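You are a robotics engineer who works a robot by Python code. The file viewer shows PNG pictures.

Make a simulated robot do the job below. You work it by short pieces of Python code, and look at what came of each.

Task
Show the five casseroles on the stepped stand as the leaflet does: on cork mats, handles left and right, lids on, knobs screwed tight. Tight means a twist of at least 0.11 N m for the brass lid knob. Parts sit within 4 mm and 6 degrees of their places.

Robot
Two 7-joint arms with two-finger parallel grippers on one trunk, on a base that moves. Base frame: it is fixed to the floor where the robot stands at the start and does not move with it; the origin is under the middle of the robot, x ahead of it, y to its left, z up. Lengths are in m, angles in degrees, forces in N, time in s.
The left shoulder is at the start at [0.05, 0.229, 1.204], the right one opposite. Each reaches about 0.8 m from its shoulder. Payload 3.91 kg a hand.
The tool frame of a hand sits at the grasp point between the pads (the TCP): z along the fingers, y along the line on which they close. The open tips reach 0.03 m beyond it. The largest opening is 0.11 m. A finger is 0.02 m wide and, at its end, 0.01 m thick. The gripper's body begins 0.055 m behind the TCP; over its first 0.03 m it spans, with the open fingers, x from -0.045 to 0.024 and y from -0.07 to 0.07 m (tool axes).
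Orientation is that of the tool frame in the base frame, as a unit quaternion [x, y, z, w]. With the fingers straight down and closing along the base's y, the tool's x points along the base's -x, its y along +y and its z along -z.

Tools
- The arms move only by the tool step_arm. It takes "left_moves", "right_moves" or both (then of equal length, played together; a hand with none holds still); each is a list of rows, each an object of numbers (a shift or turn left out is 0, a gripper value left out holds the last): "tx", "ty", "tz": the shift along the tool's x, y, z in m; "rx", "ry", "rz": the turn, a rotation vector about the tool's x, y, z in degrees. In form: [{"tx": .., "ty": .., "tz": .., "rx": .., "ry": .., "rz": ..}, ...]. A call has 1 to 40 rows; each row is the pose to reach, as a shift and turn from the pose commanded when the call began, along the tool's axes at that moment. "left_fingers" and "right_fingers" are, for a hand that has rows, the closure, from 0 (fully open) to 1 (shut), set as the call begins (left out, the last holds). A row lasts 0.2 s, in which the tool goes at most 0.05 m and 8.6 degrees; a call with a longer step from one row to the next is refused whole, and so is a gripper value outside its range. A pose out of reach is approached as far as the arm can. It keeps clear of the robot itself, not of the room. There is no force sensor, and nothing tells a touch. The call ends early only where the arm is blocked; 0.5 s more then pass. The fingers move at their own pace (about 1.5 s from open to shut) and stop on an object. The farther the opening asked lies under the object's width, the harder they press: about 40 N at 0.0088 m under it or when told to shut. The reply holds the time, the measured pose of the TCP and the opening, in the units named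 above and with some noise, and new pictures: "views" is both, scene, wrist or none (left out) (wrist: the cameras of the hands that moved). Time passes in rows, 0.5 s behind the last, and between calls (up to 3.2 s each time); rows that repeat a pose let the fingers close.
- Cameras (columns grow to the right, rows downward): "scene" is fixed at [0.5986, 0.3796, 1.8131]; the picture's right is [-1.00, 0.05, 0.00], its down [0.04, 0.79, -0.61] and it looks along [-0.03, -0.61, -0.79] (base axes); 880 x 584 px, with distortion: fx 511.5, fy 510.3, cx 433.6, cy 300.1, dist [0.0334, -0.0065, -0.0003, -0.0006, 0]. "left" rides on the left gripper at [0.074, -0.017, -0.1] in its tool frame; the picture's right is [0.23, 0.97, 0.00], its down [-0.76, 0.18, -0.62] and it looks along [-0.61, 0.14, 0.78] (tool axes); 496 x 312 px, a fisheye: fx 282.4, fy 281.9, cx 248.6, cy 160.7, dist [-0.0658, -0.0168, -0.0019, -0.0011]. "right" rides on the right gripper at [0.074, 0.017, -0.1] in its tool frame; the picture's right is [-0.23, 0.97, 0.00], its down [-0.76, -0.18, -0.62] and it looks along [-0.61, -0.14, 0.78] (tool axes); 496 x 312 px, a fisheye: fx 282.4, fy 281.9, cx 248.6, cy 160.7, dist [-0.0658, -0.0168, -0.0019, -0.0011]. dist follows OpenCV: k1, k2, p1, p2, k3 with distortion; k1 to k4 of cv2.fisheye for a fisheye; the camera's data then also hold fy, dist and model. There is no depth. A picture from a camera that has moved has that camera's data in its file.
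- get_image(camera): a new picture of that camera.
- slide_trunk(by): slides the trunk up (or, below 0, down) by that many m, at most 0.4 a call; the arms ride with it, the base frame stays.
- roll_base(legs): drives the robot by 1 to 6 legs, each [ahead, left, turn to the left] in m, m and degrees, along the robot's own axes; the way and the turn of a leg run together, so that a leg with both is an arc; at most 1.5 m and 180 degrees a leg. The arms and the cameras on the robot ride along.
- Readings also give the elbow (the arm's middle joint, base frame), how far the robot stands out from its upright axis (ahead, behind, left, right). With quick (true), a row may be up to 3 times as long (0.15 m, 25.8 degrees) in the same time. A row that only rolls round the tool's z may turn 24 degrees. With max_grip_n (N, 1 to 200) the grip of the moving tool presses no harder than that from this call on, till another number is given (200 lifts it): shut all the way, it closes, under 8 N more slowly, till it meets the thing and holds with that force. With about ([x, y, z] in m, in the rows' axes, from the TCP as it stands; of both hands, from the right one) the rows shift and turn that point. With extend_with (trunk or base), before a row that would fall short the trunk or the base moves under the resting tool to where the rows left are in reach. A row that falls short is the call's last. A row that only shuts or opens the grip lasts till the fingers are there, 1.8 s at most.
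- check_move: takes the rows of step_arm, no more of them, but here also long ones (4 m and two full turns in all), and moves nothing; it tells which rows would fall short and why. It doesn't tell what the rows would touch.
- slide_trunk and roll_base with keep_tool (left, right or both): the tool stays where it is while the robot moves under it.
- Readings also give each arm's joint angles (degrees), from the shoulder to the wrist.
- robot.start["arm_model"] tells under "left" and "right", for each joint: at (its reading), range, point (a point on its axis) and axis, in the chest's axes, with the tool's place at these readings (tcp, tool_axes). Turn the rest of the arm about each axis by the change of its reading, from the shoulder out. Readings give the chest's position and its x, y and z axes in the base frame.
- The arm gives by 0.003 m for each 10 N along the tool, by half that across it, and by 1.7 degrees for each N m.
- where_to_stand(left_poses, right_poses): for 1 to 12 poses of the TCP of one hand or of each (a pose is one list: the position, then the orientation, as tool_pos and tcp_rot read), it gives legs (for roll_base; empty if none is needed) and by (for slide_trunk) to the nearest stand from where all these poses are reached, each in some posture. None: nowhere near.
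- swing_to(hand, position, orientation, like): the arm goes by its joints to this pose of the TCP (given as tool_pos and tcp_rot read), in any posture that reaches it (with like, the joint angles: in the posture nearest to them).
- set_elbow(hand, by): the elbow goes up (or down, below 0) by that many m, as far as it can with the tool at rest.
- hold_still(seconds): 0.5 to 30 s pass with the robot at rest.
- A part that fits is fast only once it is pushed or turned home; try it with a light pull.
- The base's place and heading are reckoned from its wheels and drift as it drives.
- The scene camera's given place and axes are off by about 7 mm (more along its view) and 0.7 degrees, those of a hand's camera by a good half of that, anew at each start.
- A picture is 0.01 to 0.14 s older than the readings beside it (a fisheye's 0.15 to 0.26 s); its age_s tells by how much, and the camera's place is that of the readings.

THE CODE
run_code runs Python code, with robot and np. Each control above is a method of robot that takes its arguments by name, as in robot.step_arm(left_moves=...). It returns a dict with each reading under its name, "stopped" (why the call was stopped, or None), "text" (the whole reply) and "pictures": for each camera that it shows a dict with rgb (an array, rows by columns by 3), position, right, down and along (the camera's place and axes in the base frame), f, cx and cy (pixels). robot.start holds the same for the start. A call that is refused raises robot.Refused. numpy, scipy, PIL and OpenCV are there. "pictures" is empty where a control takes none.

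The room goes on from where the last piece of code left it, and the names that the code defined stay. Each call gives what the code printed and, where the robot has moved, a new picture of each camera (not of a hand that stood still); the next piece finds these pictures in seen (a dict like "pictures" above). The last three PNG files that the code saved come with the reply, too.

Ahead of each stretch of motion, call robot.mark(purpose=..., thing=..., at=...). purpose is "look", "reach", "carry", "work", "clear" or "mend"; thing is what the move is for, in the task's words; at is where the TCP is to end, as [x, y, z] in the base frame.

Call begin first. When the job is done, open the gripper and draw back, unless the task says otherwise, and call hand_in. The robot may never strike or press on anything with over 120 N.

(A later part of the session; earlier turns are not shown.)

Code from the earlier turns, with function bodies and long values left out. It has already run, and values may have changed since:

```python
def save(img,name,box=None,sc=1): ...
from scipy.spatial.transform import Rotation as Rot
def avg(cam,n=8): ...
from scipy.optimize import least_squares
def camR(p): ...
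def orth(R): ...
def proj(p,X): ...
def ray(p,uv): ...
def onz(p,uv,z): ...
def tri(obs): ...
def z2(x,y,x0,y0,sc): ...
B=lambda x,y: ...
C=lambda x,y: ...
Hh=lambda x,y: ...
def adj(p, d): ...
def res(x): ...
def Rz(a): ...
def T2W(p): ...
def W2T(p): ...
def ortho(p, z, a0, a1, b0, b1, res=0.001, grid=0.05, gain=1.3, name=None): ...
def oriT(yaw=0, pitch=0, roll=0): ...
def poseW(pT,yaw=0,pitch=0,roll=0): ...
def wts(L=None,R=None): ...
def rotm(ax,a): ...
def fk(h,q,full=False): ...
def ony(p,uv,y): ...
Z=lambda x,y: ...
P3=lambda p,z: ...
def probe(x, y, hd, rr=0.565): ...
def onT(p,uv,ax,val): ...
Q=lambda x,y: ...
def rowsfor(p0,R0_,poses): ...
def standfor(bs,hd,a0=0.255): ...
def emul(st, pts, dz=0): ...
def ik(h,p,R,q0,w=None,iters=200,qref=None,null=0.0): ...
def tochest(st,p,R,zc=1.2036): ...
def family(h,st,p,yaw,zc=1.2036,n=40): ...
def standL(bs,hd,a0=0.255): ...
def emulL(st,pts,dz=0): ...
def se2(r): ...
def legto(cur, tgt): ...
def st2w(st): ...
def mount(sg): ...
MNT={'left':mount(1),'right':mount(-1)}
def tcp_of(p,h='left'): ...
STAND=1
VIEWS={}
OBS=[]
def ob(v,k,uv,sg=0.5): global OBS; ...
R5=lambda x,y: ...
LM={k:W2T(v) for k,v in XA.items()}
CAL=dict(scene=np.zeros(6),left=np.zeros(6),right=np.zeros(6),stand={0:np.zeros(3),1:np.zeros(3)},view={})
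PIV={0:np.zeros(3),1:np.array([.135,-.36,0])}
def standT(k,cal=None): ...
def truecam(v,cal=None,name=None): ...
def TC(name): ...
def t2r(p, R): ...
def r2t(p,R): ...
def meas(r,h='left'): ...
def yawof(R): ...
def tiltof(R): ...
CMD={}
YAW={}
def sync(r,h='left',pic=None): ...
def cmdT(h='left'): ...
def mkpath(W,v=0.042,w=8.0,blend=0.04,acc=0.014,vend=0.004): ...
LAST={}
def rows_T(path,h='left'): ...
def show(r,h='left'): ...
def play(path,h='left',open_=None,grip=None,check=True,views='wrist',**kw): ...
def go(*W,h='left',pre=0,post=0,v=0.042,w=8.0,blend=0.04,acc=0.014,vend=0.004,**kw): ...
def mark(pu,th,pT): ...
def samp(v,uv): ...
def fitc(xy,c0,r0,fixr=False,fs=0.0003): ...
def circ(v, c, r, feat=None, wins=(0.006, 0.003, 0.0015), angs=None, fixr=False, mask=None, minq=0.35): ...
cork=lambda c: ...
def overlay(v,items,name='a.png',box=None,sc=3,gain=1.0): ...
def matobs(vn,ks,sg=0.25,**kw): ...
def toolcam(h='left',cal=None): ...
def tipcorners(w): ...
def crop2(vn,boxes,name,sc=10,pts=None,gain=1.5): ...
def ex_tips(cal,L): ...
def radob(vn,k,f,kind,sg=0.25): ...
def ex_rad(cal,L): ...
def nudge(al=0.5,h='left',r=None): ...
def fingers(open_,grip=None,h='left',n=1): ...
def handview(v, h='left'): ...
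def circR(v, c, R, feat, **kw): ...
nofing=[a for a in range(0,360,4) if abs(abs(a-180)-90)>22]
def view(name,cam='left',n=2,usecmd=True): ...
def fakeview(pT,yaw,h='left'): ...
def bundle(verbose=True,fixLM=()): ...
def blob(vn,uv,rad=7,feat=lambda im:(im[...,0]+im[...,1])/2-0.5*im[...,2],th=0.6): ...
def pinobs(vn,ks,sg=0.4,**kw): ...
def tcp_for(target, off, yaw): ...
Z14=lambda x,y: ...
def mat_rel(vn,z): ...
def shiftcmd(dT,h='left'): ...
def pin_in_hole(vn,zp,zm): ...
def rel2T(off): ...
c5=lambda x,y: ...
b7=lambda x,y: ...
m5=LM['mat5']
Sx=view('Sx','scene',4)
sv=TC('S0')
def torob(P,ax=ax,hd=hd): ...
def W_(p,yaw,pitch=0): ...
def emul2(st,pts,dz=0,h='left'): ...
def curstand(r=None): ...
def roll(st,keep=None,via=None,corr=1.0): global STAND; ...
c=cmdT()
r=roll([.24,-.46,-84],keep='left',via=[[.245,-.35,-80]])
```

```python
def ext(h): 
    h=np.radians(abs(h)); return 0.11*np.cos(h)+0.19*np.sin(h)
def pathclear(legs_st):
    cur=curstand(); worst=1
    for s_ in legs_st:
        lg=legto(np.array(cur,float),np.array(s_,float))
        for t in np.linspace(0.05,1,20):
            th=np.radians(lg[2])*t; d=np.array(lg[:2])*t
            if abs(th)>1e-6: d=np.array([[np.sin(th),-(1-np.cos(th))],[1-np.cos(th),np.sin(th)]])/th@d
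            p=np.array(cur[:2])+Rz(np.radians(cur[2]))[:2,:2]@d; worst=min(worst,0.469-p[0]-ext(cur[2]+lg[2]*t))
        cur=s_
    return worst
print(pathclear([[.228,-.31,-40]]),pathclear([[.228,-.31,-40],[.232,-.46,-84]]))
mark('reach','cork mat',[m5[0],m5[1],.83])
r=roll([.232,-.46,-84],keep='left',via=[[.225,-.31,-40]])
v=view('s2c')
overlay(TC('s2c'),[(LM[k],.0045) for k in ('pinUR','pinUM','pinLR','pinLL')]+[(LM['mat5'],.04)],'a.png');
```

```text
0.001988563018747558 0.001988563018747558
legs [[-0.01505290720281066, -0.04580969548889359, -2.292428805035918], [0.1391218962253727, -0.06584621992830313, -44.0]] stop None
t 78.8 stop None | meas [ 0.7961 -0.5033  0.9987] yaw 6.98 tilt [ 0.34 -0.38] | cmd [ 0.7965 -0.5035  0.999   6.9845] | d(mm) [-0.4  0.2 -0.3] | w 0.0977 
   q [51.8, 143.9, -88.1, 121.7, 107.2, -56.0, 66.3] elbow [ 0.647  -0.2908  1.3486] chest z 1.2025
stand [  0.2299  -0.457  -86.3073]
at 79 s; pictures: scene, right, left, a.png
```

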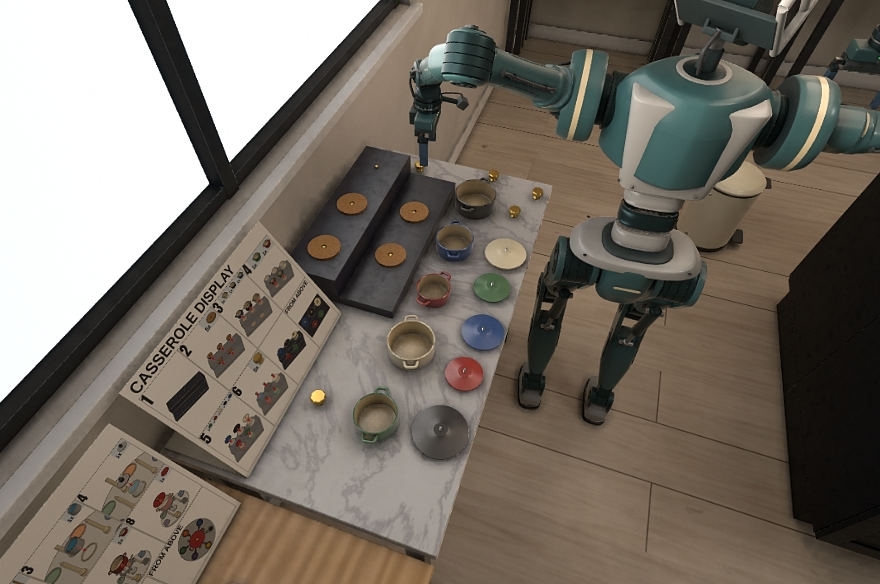

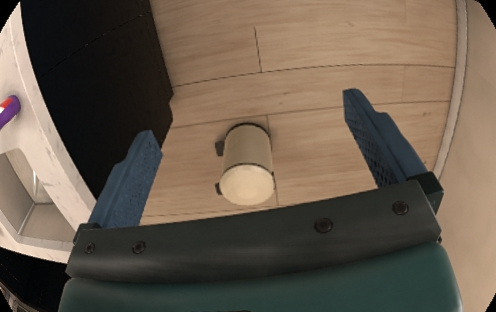

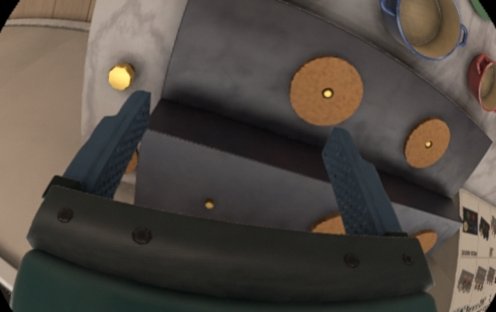

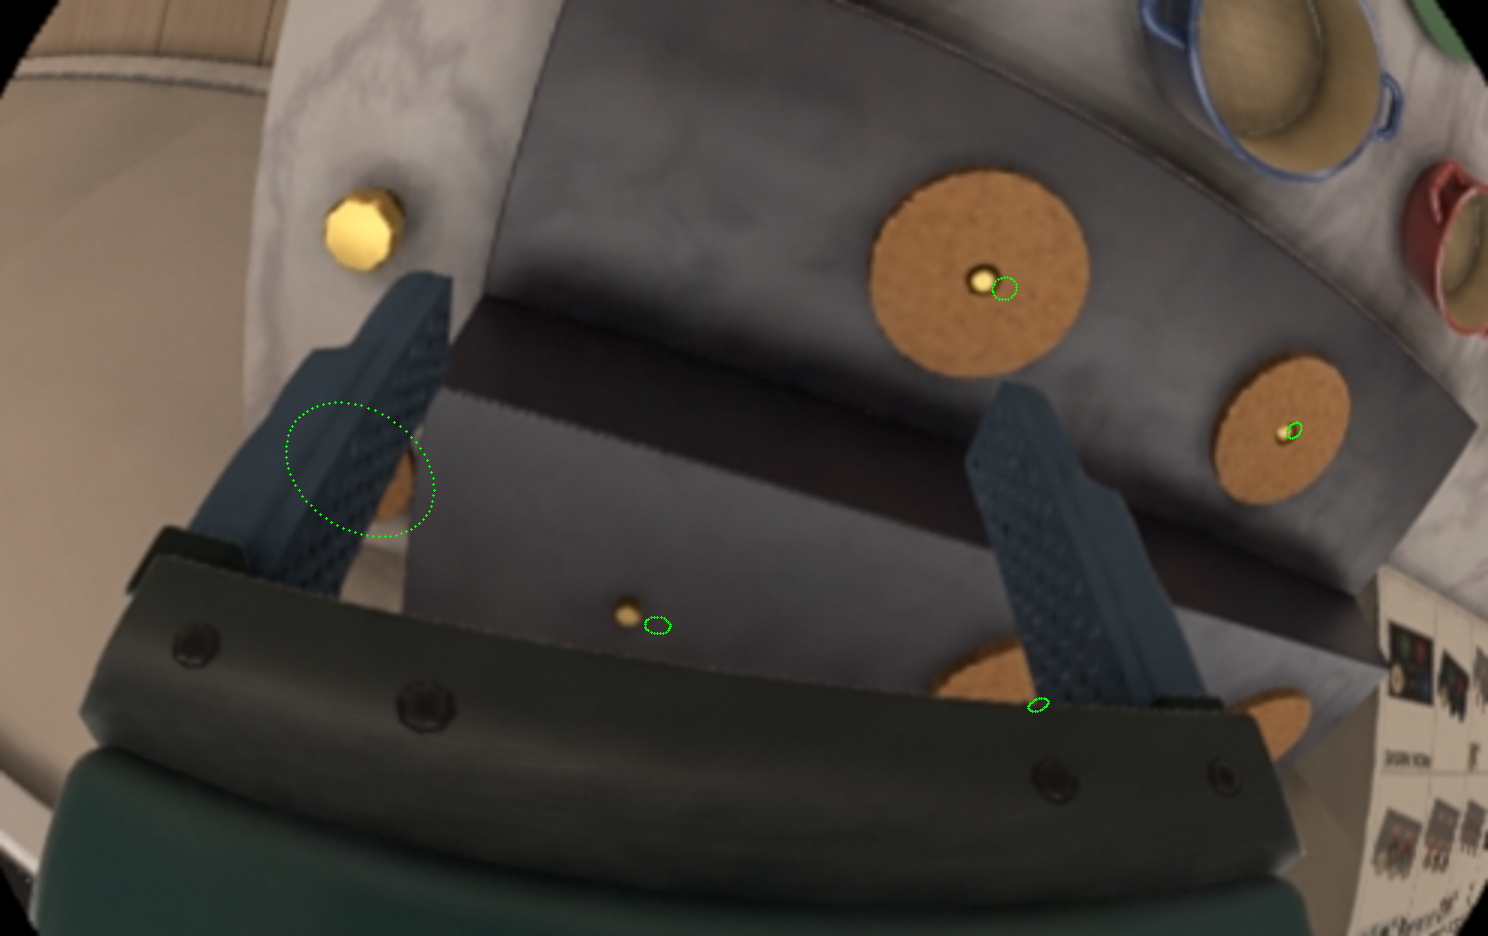

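```python
pinobs('s2b',['pinLR','pinLL']); ob('s2b','pinUR',Hh(585,598),.6); ob('s2b','standNL',Hh(1463,429),.7); ob('s2b','upNL',Hh(1369,677),.7)
for k,uv in dict(pinLR=(983,281),pinLL=(1284,433),pinUR=(627,616)).items(): ob('s2c',k,blob('s2c',Hh(*uv),rad=5),.4)
ob('s2c','standNL',Hh(1478,426),.7); ob('s2c','upNL',Hh(1389,668),.7)
ob('s2b','knob4',Hh(330,210),1.5); ob('s2c','knob4',Hh(360,235),1.5)
def locate(vn,sig=(.01,.01,.0015,.004,.004,.03)):
    # pose of the tool from one view: returns correction (shift, rotvec) in the true base frame
    v=truecam(VIEWS[vn]); os_=[o for o in OBS if o[0]==vn]; X=T2W([LM[o[1]] for o in os_]); uv=np.array([o[2] for o in os_]); s_=np.array([o[3] for o in os_])[:,None]
    piv=standT(STAND)[0]@CMD['left'][0]+standT(STAND)[1]
    def cam(x):
        R=Rot.from_rotvec(x[3:]).as_matrix(); q=dict(v); q['position']=piv+x[:3]+R@(v['position']-piv)
        for k in ('right','down','along'): q[k]=R@v[k]
        return q
    o=least_squares(lambda x:np.r_[((proj(cam(x),X)-uv)/s_).ravel(),x/np.array(sig)],np.zeros(6),loss='soft_l1',f_scale=2,x_scale=.001)
    print('locate',vn,'shift mm',np.round(W2T(o.x[:3])*1000,1),'rot deg',np.round(np.degrees(W2T(o.x[3:])),2),'res',np.round(proj(cam(o.x),X)-uv,1).tolist())
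    return o.x,piv
x,piv=locate('s2c')
print(tiltof(r2t(*VIEWS['s2c']['read'])[1]),tiltof(r2t(*VIEWS['s2b']['read'])[1]),tiltof(r2t(*VIEWS['s2a']['read'])[1]))
```

```text
s2b pinLR [316.817   87.9476] [ 0.4302 -1.1625]
s2b pinLL [420.2559 142.4614] [ 1.4012 -0.1089]
locate s2c shift mm [ 0.6 10.3 -0.2] rot deg [-0.44 -0.18  0.71] res [[0.1, -0.1], [-0.2, -0.2], [0.1, 0.3], [-0.7, -0.1], [0.1, 0.3], [0.0, -1.6]]
[ 0.4624 -0.4065] [ 0.3167 -0.1532] [0.0392 0.0654]
at 79 s; pictures: none, as the robot has not moved
```

```python
def relocate(vn,x,piv,tilt=None,usez=False):
    Rs,ts=standT(STAND); Rn=Rz(x[5]); R2=Rn@Rs; t2=Rn@(ts-piv)+piv+[x[0],x[1],0]
    d=R2@PIV[STAND]+t2-PIV[STAND]; CAL['stand'][STAND]=np.array([d[0],d[1],CAL['stand'][STAND][2]+x[5]])
    w_=np.r_[x[3:5],0] if tilt is None else T2W(np.radians([tilt[1],-tilt[0],0]))
    p,R=CMD['left']; R=Rot.from_rotvec(R2.T@w_).as_matrix()@R
    if usez: p=p+[0,0,x[2]]
    CMD['left']=(p,R); v=VIEWS[vn]; t,Rm=MNT['left']; v['position']=p+R@t; v['right'],v['down'],v['along']=(R@Rm).T
relocate('s2c',x,piv,(0.3,-0.4)); locate('s2c'); print(curstand())
PITCH={'left':0.0}
def cmdT(h='left'):
    p,R=r2t(*CMD[h]); y=np.degrees(np.arctan2(-R[0,1],R[1,1])); y0=YAW[h]; return np.r_[p,y0+(y-y0+180)%360-180]
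def yawof(R): return np.degrees(np.arctan2(-R[0,1],R[1,1]))
def mkpath(W,v=0.042,w=8.0,blend=0.04,acc=0.014,vend=0.004):
    W=np.array(W,float); sc=np.array([1,1,1,v/w,v/w]); P=W*sc
    pts=[P[0]]
    for i in range(1,len(P)-1):
        a,b,c=P[i-1],P[i],P[i+1]; la,lc=np.linalg.norm(b-a),np.linalg.norm(c-b)
        if la<1e-6 or lc<1e-6: pts.append(b); continue
        ra=min(blend,la*.5); rc=min(blend,lc*.5); A_=b+(a-b)/la*ra; C_=b+(c-b)/lc*rc
        for t in np.linspace(0,1,12): pts.append((1-t)**2*A_+2*t*(1-t)*b+t*t*C_)
    pts.append(P[-1]); pts=np.array(pts); d=np.diff(pts,axis=0)
    ds=np.maximum(np.linalg.norm(d[:,:3],axis=1),np.linalg.norm(d[:,3:],axis=1))+1e-9; S=np.r_[0,np.cumsum(ds)]; L=S[-1]
    for n in range(1,200):
        i=np.arange(n); st=np.minimum(np.minimum(acc*(i+1),vend+acc*(n-1-i)),v)
        if st.sum()>=L: break
    ss=np.cumsum(st)*L/st.sum()
    return np.stack([np.interp(ss,S,pts[:,k]) for k in range(5)],1)/sc
def rows_T(path,h='left'):
    p0,R0_=CMD[h]; rows=[]; prev=np.zeros(3)
    for w_ in path:
        p,R=t2r(w_[:3],oriT(w_[3],w_[4] if len(w_)>4 else PITCH[h])); t=R0_.T@(p-p0); rv=Rot.from_matrix(R0_.T@R).as_rotvec(); n=np.linalg.norm(rv)
        if n>1e-6:
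            alt=rv/n*(n-2*np.pi)
            if np.linalg.norm(alt-prev)<np.linalg.norm(rv-prev): rv=alt
        prev=rv; rv=np.degrees(rv)
        rows.append(dict(tx=float(t[0]),ty=float(t[1]),tz=float(t[2]),rx=float(rv[0]),ry=float(rv[1]),rz=float(rv[2])))
    return rows
def play(path,h='left',open_=None,grip=None,check=True,views='wrist',quiet=False,**kw):
    assert len(path)<=40,len(path)
    rows=rows_T(path,h); a={h+'_moves':rows}
    if check:
        q=robot.check_move(**a)
        if 'every row is in reach' not in q['text']: print('NOT MOVED:',q['text']); raise RuntimeError('reach')
    if open_ is not None: a[h+'_fingers']=float(np.clip(1-open_/0.11,0,1))
    if grip is not None: a['max_grip_n']=grip
    r=robot.step_arm(views=views,**a,**kw); LAST['r']=r
    if r['stopped']:
        print('STOPPED',r['text']); CMD[h]=meas(r,h); show(r,h); raise RuntimeError('stopped')
    e=path[-1]
    if len(e)>4: PITCH[h]=e[4]
    CMD[h]=t2r(e[:3],oriT(e[3],PITCH[h])); YAW[h]=e[3]
    if not quiet: show(r,h)
    return r
def go(*W,h='left',pre=0,post=0,v=0.042,w=8.0,blend=0.04,acc=0.014,vend=0.004,dry=False,**kw):
    c=np.r_[cmdT(h),PITCH[h]]; Ws=[c]
    for w_ in W: Ws.append(np.r_[w_,Ws[-1][len(w_):]])
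    path=mkpath(Ws,v,w,blend,acc,vend); path=np.array([c]*pre+list(path)+[path[-1]]*post)
    if dry: print(len(path),robot.check_move(**{h+'_moves':rows_T(path,h)})['text']); return path
    return play(path,h,**kw)
def fingers(open_,grip=None,h='left',n=1,**kw):
    r=robot.step_arm(views='wrist',**{h+'_moves':[dict(tx=0.0)]*n,h+'_fingers':float(np.clip(1-open_/0.11,0,1))},**({'max_grip_n':grip} if grip else {})); LAST['r']=r; show(r,h)
    if r['stopped']: raise RuntimeError(r['stopped'])
    return r
m5=LM['mat5']
p_=go([.88,-.62,.97,45,12],[.915,-.64,.90,58,18],[.94,-.635,.87,58,18],[m5[0]-.008,m5[1]-.01,.865,58,18],[m5[0]-.008,m5[1]-.01,.83,58,18],dry=True)
r=go([.87,-.62,.98,42,12],[.915,-.64,.905,58,18],blend=0.06,post=1)
v=view('m5a'); it=matobs('m5a',['mat5'])
overlay(TC('m5a'),it+[(LM['pinUR'],.0045)]);
```

```text
locate s2c shift mm [-0.8  0.4 -0.1] rot deg [-0.13 -0.08 -0.08] res [[0.0, 0.0], [-0.1, -0.2], [0.0, 0.2], [-0.4, -0.0], [0.2, 0.3], [0.2, -1.5]]
[  0.2299  -0.4537 -85.5958]
13 every row is in reach
t 81.3 stop None | meas [ 0.9148 -0.6404  0.905 ] yaw 58.06 tilt [ 9.16 15.13] | cmd [ 0.915 -0.64   0.905 58.   ] | d(mm) [-0.2 -0.4  0. ] | w 0.0977 
   q [26.8, 99.4, -59.9, 83.6, 88.7, -70.6, 133.1] elbow [ 0.7679 -0.457   1.2352] chest z 1.2025
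m5a mat5 [ 0.9988 -0.6222  0.8054] r 0.0400 66 0.00016 d [3.6 0.6 0. ]
at 81 s; pictures: scene, left, a.png
```

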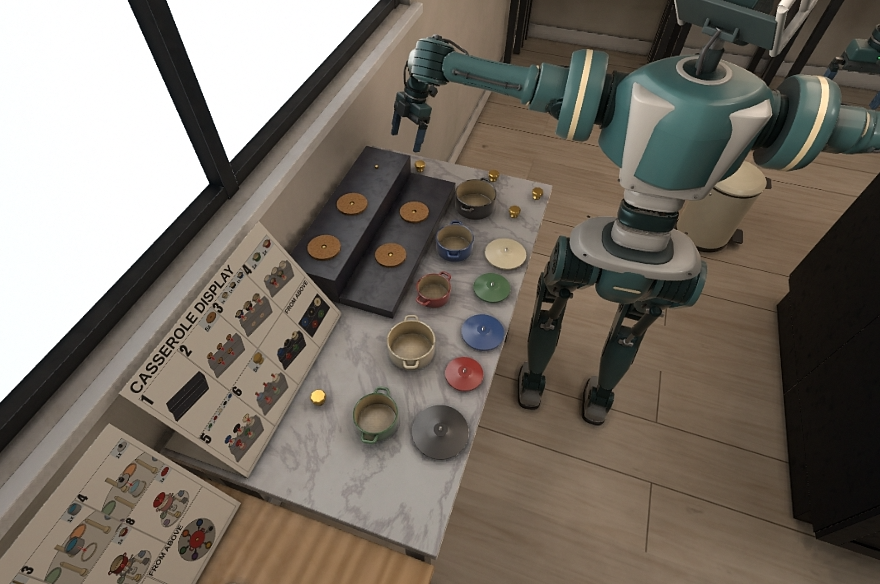

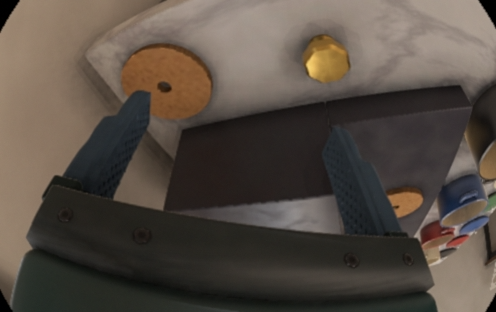

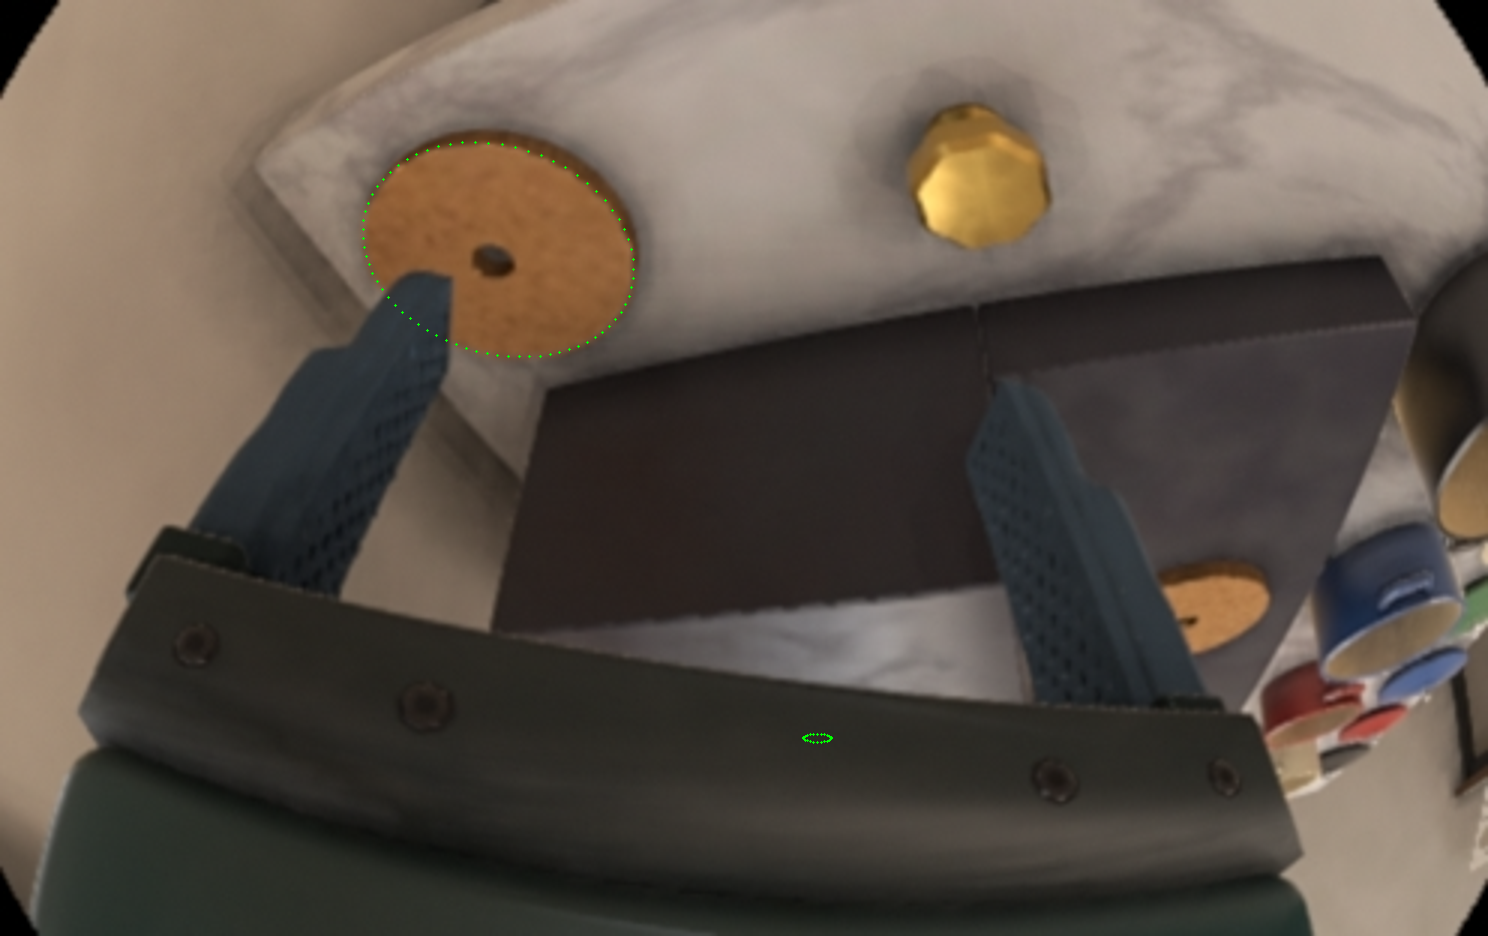

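```python
print('floor line',onT(TC('s2c'),[Hh(30,57),Hh(150,56),Hh(268,66)],2,0))
print('floor line L1',onT(TC('L1'),[Hh(385,437),Hh(480,395),Hh(560,372)],2,0))
tv=TC('m5a')
print('table back',onT(tv,[Hh(256,165),Hh(350,285),Hh(520,480)],2,.7995))
print('stand bottom',onT(tv,[Hh(547,393),Hh(975,304),Hh(1381,256)],2,.7995))
print('stand top',onT(tv,[Hh(520,632),Hh(990,583)],2,.8895))
print('knob',onT(tv,[Hh(982,198)],2,.823),LM['knob4'])
Sx=view('Sx','scene',3)
# body corners and wrist at the grasp
def toolpts(p,yaw,pitch,w):
    R=oriT(yaw,pitch); P={'body':[[x,y,z] for x in (-.045,.024) for y in (-.07,.07) for z in (-.055,-.085)],'fing':[[x,sy*(w/2+t),z] for x in (-.01,.01) for sy in (-1,1) for t,z in ((0,.03),(.01,.03),(.02,-.005),(.02,-.055))],'wrist':[[0,0,-.19]],'cam':[[.074,-.017,-.1]]}
    return {k:np.array(p)+np.array(v)@R.T for k,v in P.items()}
R_=oriT(58,18); ctr=np.array([.9988,-.6222,.8005])
tcp=ctr-R_@np.array([.0065,0,.03]); tcp[2]=.8003-(R_@np.array([.01,0,.03]))[2]; print(tcp)
for k,v in toolpts(tcp,58,18,.094).items(): print(k,'\n',v)
save(Sx['rgb'],'a.png',(340,20,500,200),6)
```

```text
floor line [[ 1.0562 -1.8277  0.    ]
 [ 1.0586 -1.4111  0.    ]
 [ 1.0568 -1.1416  0.    ]]
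floor line L1 [[ 1.0617 -1.4488  0.    ]
 [ 1.0529 -1.2063  0.    ]
 [ 1.0659 -1.0398  0.    ]]
table back [[ 1.0531 -0.6824  0.7995]
 [ 1.0542 -0.6285  0.7995]
 [ 1.0559 -0.5181  0.7995]]
stand bottom [[ 1.0176 -0.5608  0.7995]
 [ 0.8773 -0.5626  0.7995]
 [ 0.7382 -0.5619  0.7995]]
stand top [[ 1.0029 -0.5655  0.8895]
 [ 0.8823 -0.5671  0.8895]]
knob [[ 0.8698 -0.6174  0.823 ]] [ 0.867  -0.6183  0.8196]
[ 0.9972 -0.6248  0.8319]
body 
 [[ 1.0702 -0.64    0.8981]
 [ 1.0653 -0.6479  0.9267]
 [ 0.9515 -0.5658  0.8981]
 [ 0.9466 -0.5737  0.9267]
 [ 1.0354 -0.6957  0.8768]
 [ 1.0305 -0.7035  0.9053]
 [ 0.9167 -0.6215  0.8768]
 [ 0.9118 -0.6294  0.9053]]
fing 
 [[ 1.047  -0.6338  0.8065]
 [ 1.0555 -0.6391  0.8065]
 [ 1.0582 -0.6536  0.8398]
 [ 1.05   -0.6667  0.8873]
 [ 0.9673 -0.584   0.8065]
 [ 0.9588 -0.5787  0.8065]
 [ 0.9446 -0.5826  0.8398]
 [ 0.9364 -0.5957  0.8873]
 [ 1.0369 -0.6499  0.8003]
 [ 1.0454 -0.6552  0.8003]
 [ 1.0481 -0.6697  0.8336]
 [ 1.0399 -0.6828  0.8811]
 [ 0.9572 -0.6001  0.8003]
 [ 0.9487 -0.5948  0.8003]
 [ 0.9345 -0.5987  0.8336]
 [ 0.9263 -0.6118  0.8811]]
wrist 
 [[ 0.966  -0.6746  1.0126]]
cam 
 [[ 0.9579 -0.7197  0.9042]]
at 81 s; pictures: a.png
```

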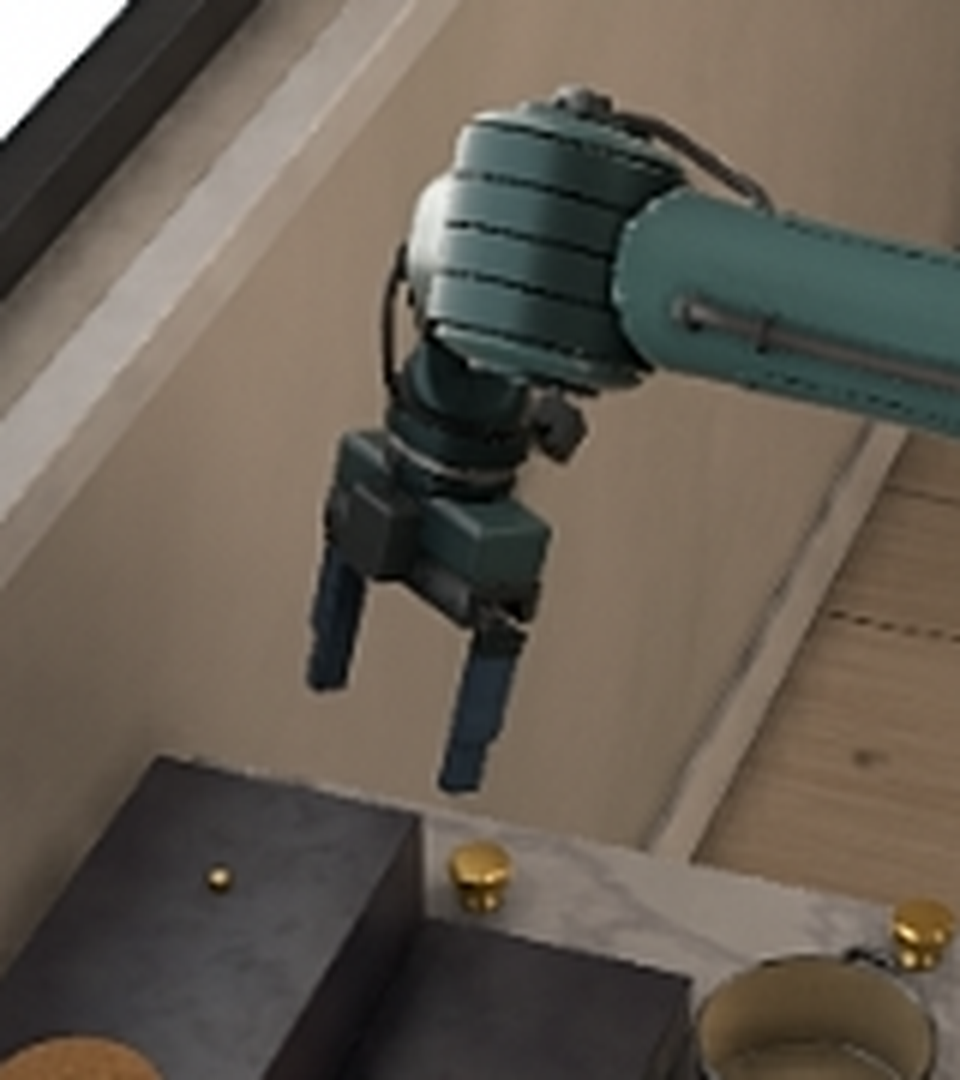

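```python
R_=oriT(50,18); tcp5=ctr-R_@np.array([.0065,0,.03]); tcp5[2]=.8003-(R_@np.array([.01,0,.03]))[2]; print(tcp5)
r=go([.95,-.635,.865,52,18],[tcp5[0],tcp5[1],.85,50,18],blend=0.02,v=0.025,acc=0.01,post=1,open_=0.094)
v=view('m5b'); tv=TC('m5b'); f=circR(tv,[.9988,-.6222,.8054],.04,cork,angs=[(a+50)%360 for a in nofing]); print(f['c'],f['n'],f['rms']); f2=circ(tv,[.9988,-.6222,.8054],.04,cork,angs=[(a+50)%360 for a in nofing]); print(f2['c'],f2['r'])
overlay(tv,[(f['c'],.04)]);
```

```text
[ 0.9968 -0.6246  0.8319]
t 83.1 stop None | meas [ 0.9969 -0.6236  0.8494] yaw 50.22 tilt [11.24 13.45] | cmd [ 0.9968 -0.6246  0.85   50.    ] | d(mm) [ 0.1  1.  -0.6] | w 0.0937 
   q [25.4, 87.5, -61.0, 56.8, 89.6, -63.8, 108.5] elbow [ 0.7714 -0.4851  1.1784] chest z 1.2025
[ 0.9981 -0.6219  0.8059] 60 0.00012935112240751098
[ 0.9983 -0.6215  0.8054] 0.04017586324172622
at 83 s; pictures: scene, left, a.png
```

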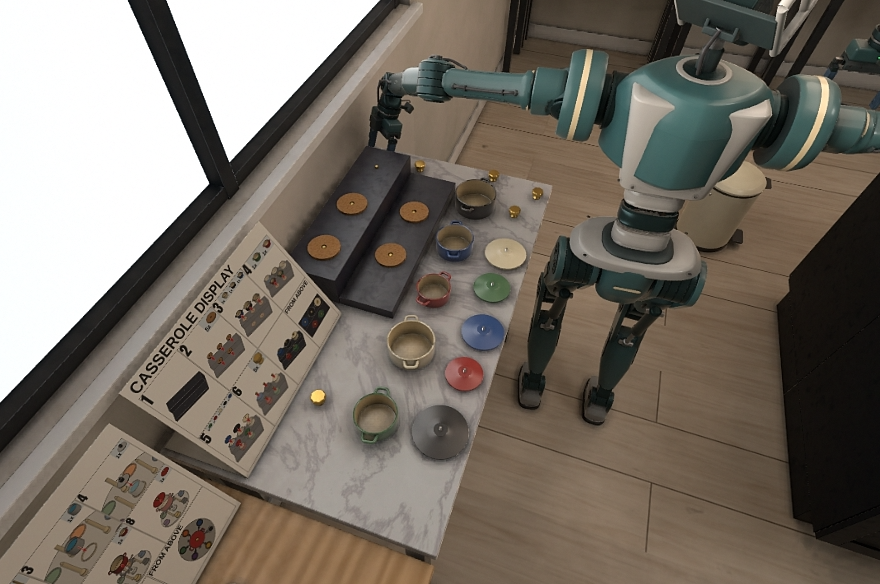

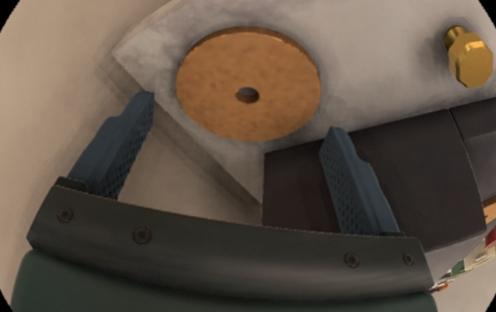

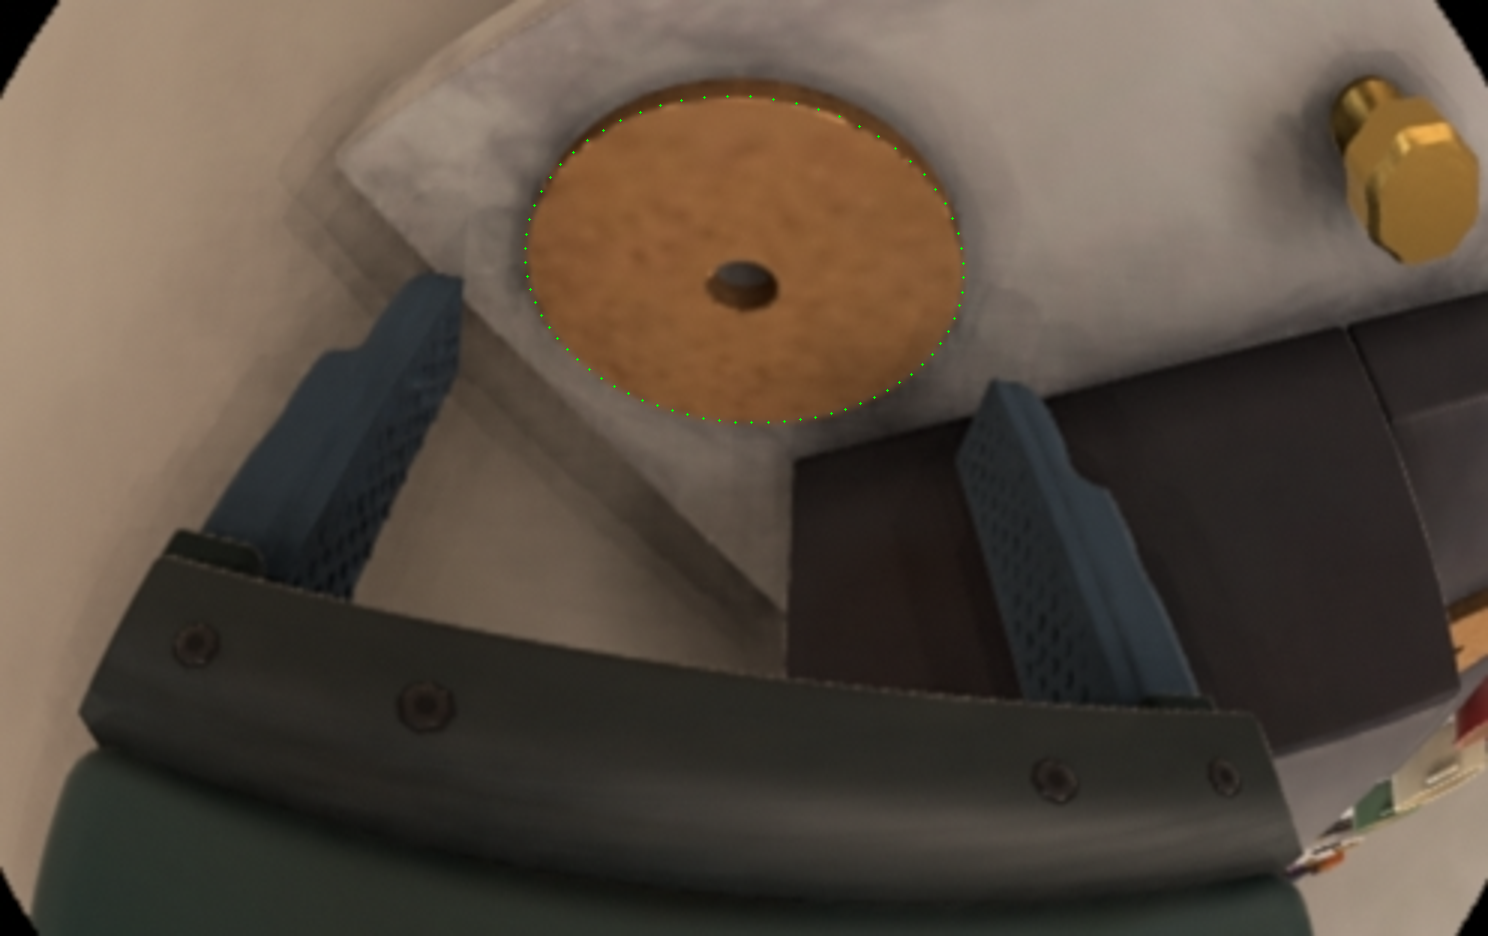

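```python
ctr=np.array([.9982,-.6218,.8005]); tcp5=ctr-R_@np.array([.006,0,.03]); tcp5[2]=.8005-(R_@np.array([.01,0,.03]))[2]; print(tcp5)
r=go(list(tcp5)+[50,18],v=0.012,acc=0.008)
r=fingers(0,12)
v=view('m5c'); tv=TC('m5c'); f=circR(tv,[.9982,-.6218,.8057],.04,cork,angs=[(a+50)%360 for a in nofing]); print(f['c'],f['n'],f['rms'])
overlay(tv,[(f['c'],.04)],sc=2);
```

```text
[ 0.9959 -0.6245  0.8321]
t 84.0 stop None | meas [ 0.9967 -0.6248  0.8314] yaw 50.22 tilt [11.24 13.45] | cmd [ 0.9959 -0.6245  0.8321 50.    ] | d(mm) [ 0.8 -0.2 -0.7] | w 0.0937 
   q [24.8, 85.0, -61.2, 54.3, 89.1, -62.3, 108.2] elbow [ 0.7726 -0.4904  1.1674] chest z 1.2025
t 85.6 stop None | meas [ 0.9954 -0.6258  0.8305] yaw 50.06 tilt [11.41 13.4 ] | cmd [ 0.9959 -0.6245  0.8321 50.    ] | d(mm) [-0.5 -1.3 -1.6] | w 0.0772 
   q [24.8, 85.1, -61.2, 54.7, 89.0, -62.3, 108.5] elbow [ 0.7726 -0.4904  1.1674] chest z 1.2025
[ 0.9976 -0.623   0.8058] 62 0.00010205466026870502
at 86 s; pictures: scene, left, a.png
```

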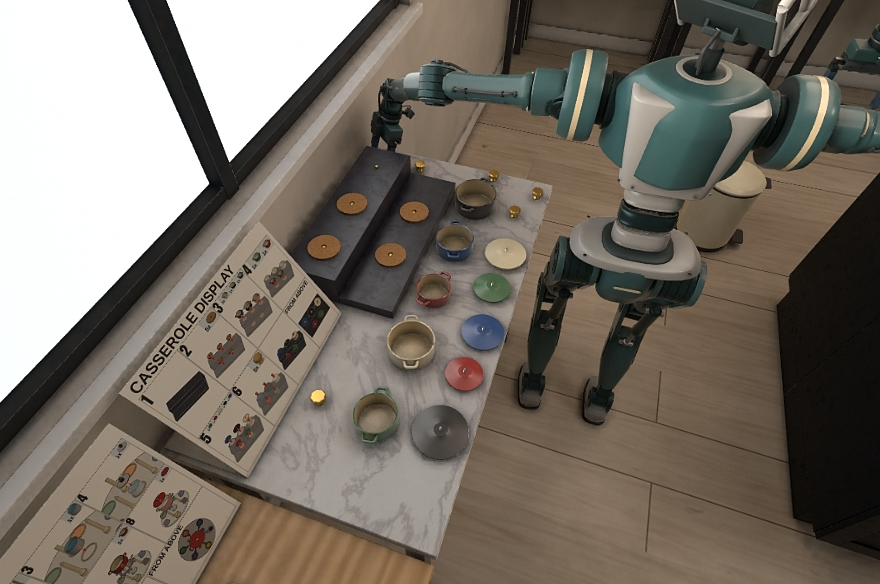

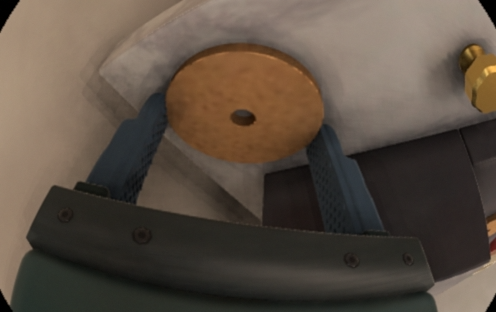

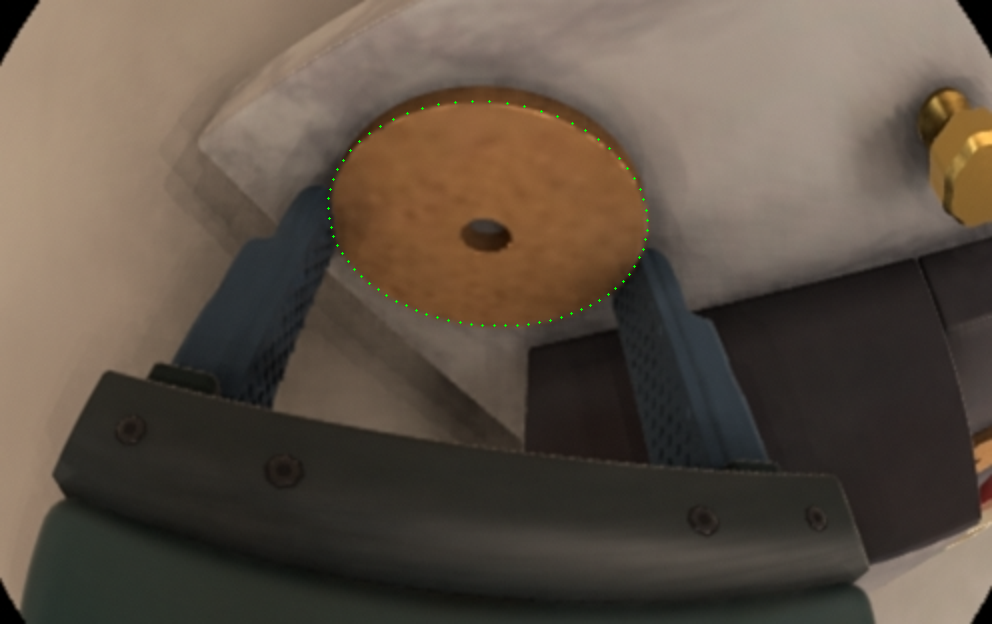

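```python
c=cmdT(); off5=Rz(-np.radians(c[3]))@(f['c']-c[:3]); print(off5)
t=tcp_for(LM['pinUR'],off5,10)
mark('carry','cork mat',[t[0],t[1],.922])
r=go([c[0]-.004,c[1]-.004,.858,50],[.935,-.638,.872,50],[.92,-.635,.97,40],[t[0],t[1],1.005,10],[t[0],t[1],.985,10],blend=0.03,v=0.035,post=1)
v=view('ur1'); tv=TC('ur1')
f=circR(tv,rel2T(off5),.04,cork,angs=[(a+10)%360 for a in nofing]); print(f['c'],rel2T(off5),f['n'],f['rms'])
overlay(tv,[(f['c'],.04)]+[(LM[k],.0045) for k in ('pinUR','pinUM','pinLR')]);
```

```text
[ 0.0023 -0.0004 -0.0263]
t 88.5 stop None | meas [ 0.9437 -0.478   0.9841] yaw 9.96 tilt [17.39  3.15] | cmd [ 0.9433 -0.4794  0.985  10.    ] | d(mm) [ 0.4  1.4 -0.9] | w 0.0772 
   q [44.1, 132.1, -89.9, 99.6, 98.2, -43.8, 67.1] elbow [ 0.6956 -0.3336  1.3395] chest z 1.2023
[ 0.9397 -0.4808  0.9626] [ 0.9456 -0.4794  0.9587] 37 0.000356876935083867
at 89 s; pictures: scene, left, a.png
```

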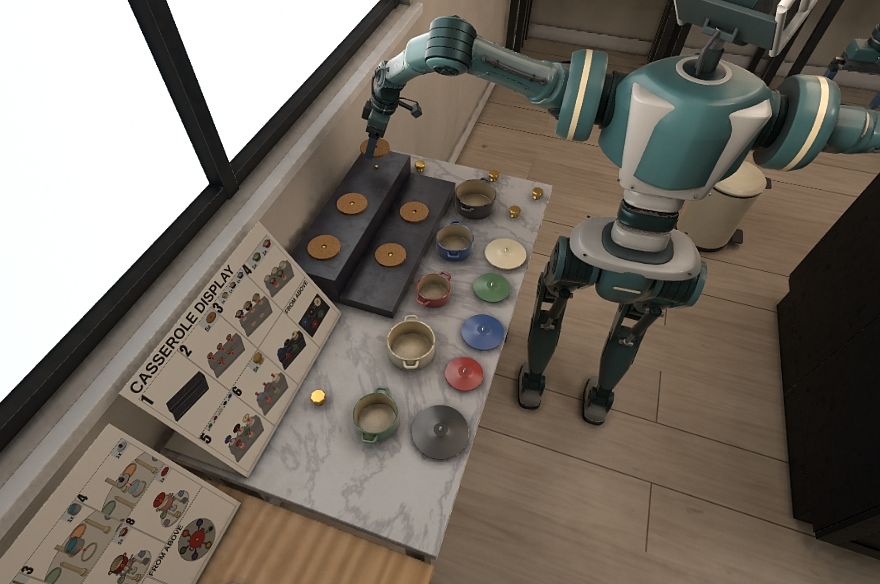

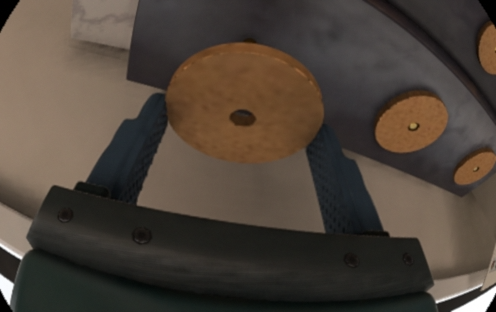

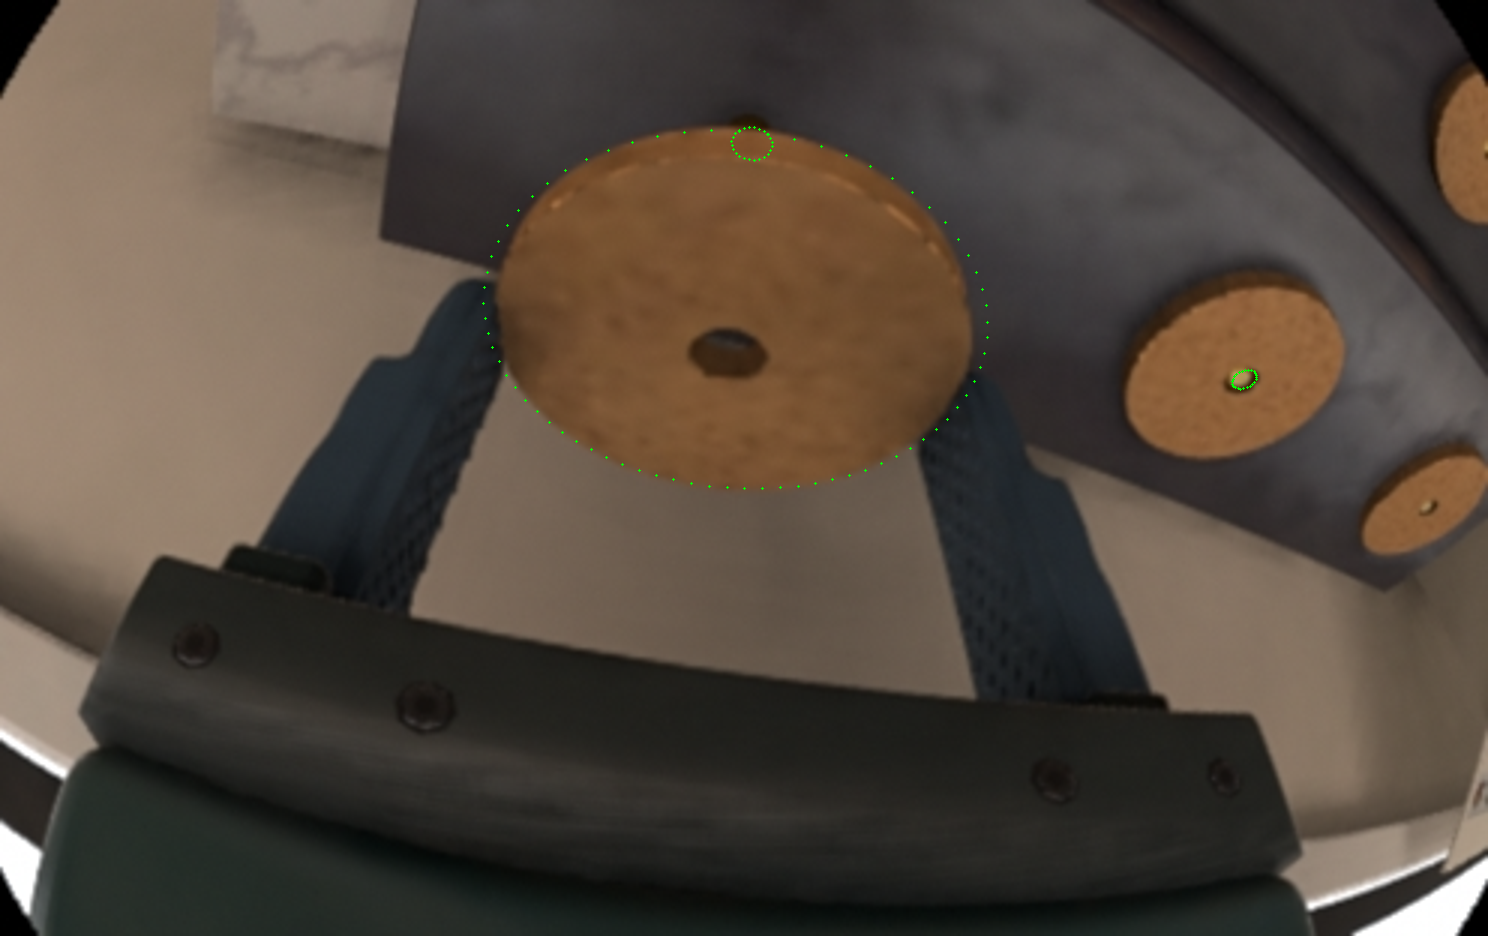

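```python
ob('ur1','pinUM',blob('ur1',Hh(1241,378),rad=5),.4); ob('ur1','pinUL',blob('ur1',Hh(1428,507),rad=5),.5); ob('ur1','upFR',Hh(380,238),.7)
x,piv=locate('ur1',sig=(.002,.002,.001,.002,.002,.003))
for vn in ('m5c','ur1'):
    hv=handview(VIEWS[vn]); print(blob(vn,(243,117),rad=18,feat=lambda im:-im[...,0],th=.35))
print(onT(tv,[Hh(750,114)],2,.8895),LM['pinUR'])
d=W2T(x[:3]); t=tcp_for(LM['pinUR']-d,off5,10)
r=go([t[0],t[1],LM['pinUR'][2]+.0263+.0055+.002,10],v=0.025,post=1)
v=view('ur2'); tv=TC('ur2')
overlay(tv,[(LM[k],.0045) for k in ('pinUR','pinUM','pinUL')]);
```

```text
locate ur1 shift mm [-0.7  2.5  0.4] rot deg [ 0.08  0.02 -0.08] res [[-0.0, 0.2], [0.1, 0.0], [0.1, -0.5]]
[229.625  101.5324]
[244.1588 112.1059]
[[ 0.9406 -0.4822  0.8895]] [ 0.9456 -0.4794  0.8935]
t 89.8 stop None | meas [ 0.9445 -0.483   0.928 ] yaw 9.96 tilt [17.39  3.15] | cmd [ 0.944  -0.4819  0.9273 10.    ] | d(mm) [ 0.6 -1.1  0.7] | w 0.077 
   q [43.5, 124.8, -96.1, 97.0, 93.2, -36.7, 73.4] elbow [ 0.7213 -0.3525  1.3174] chest z 1.2023
at 90 s; pictures: scene, left, a.png
```

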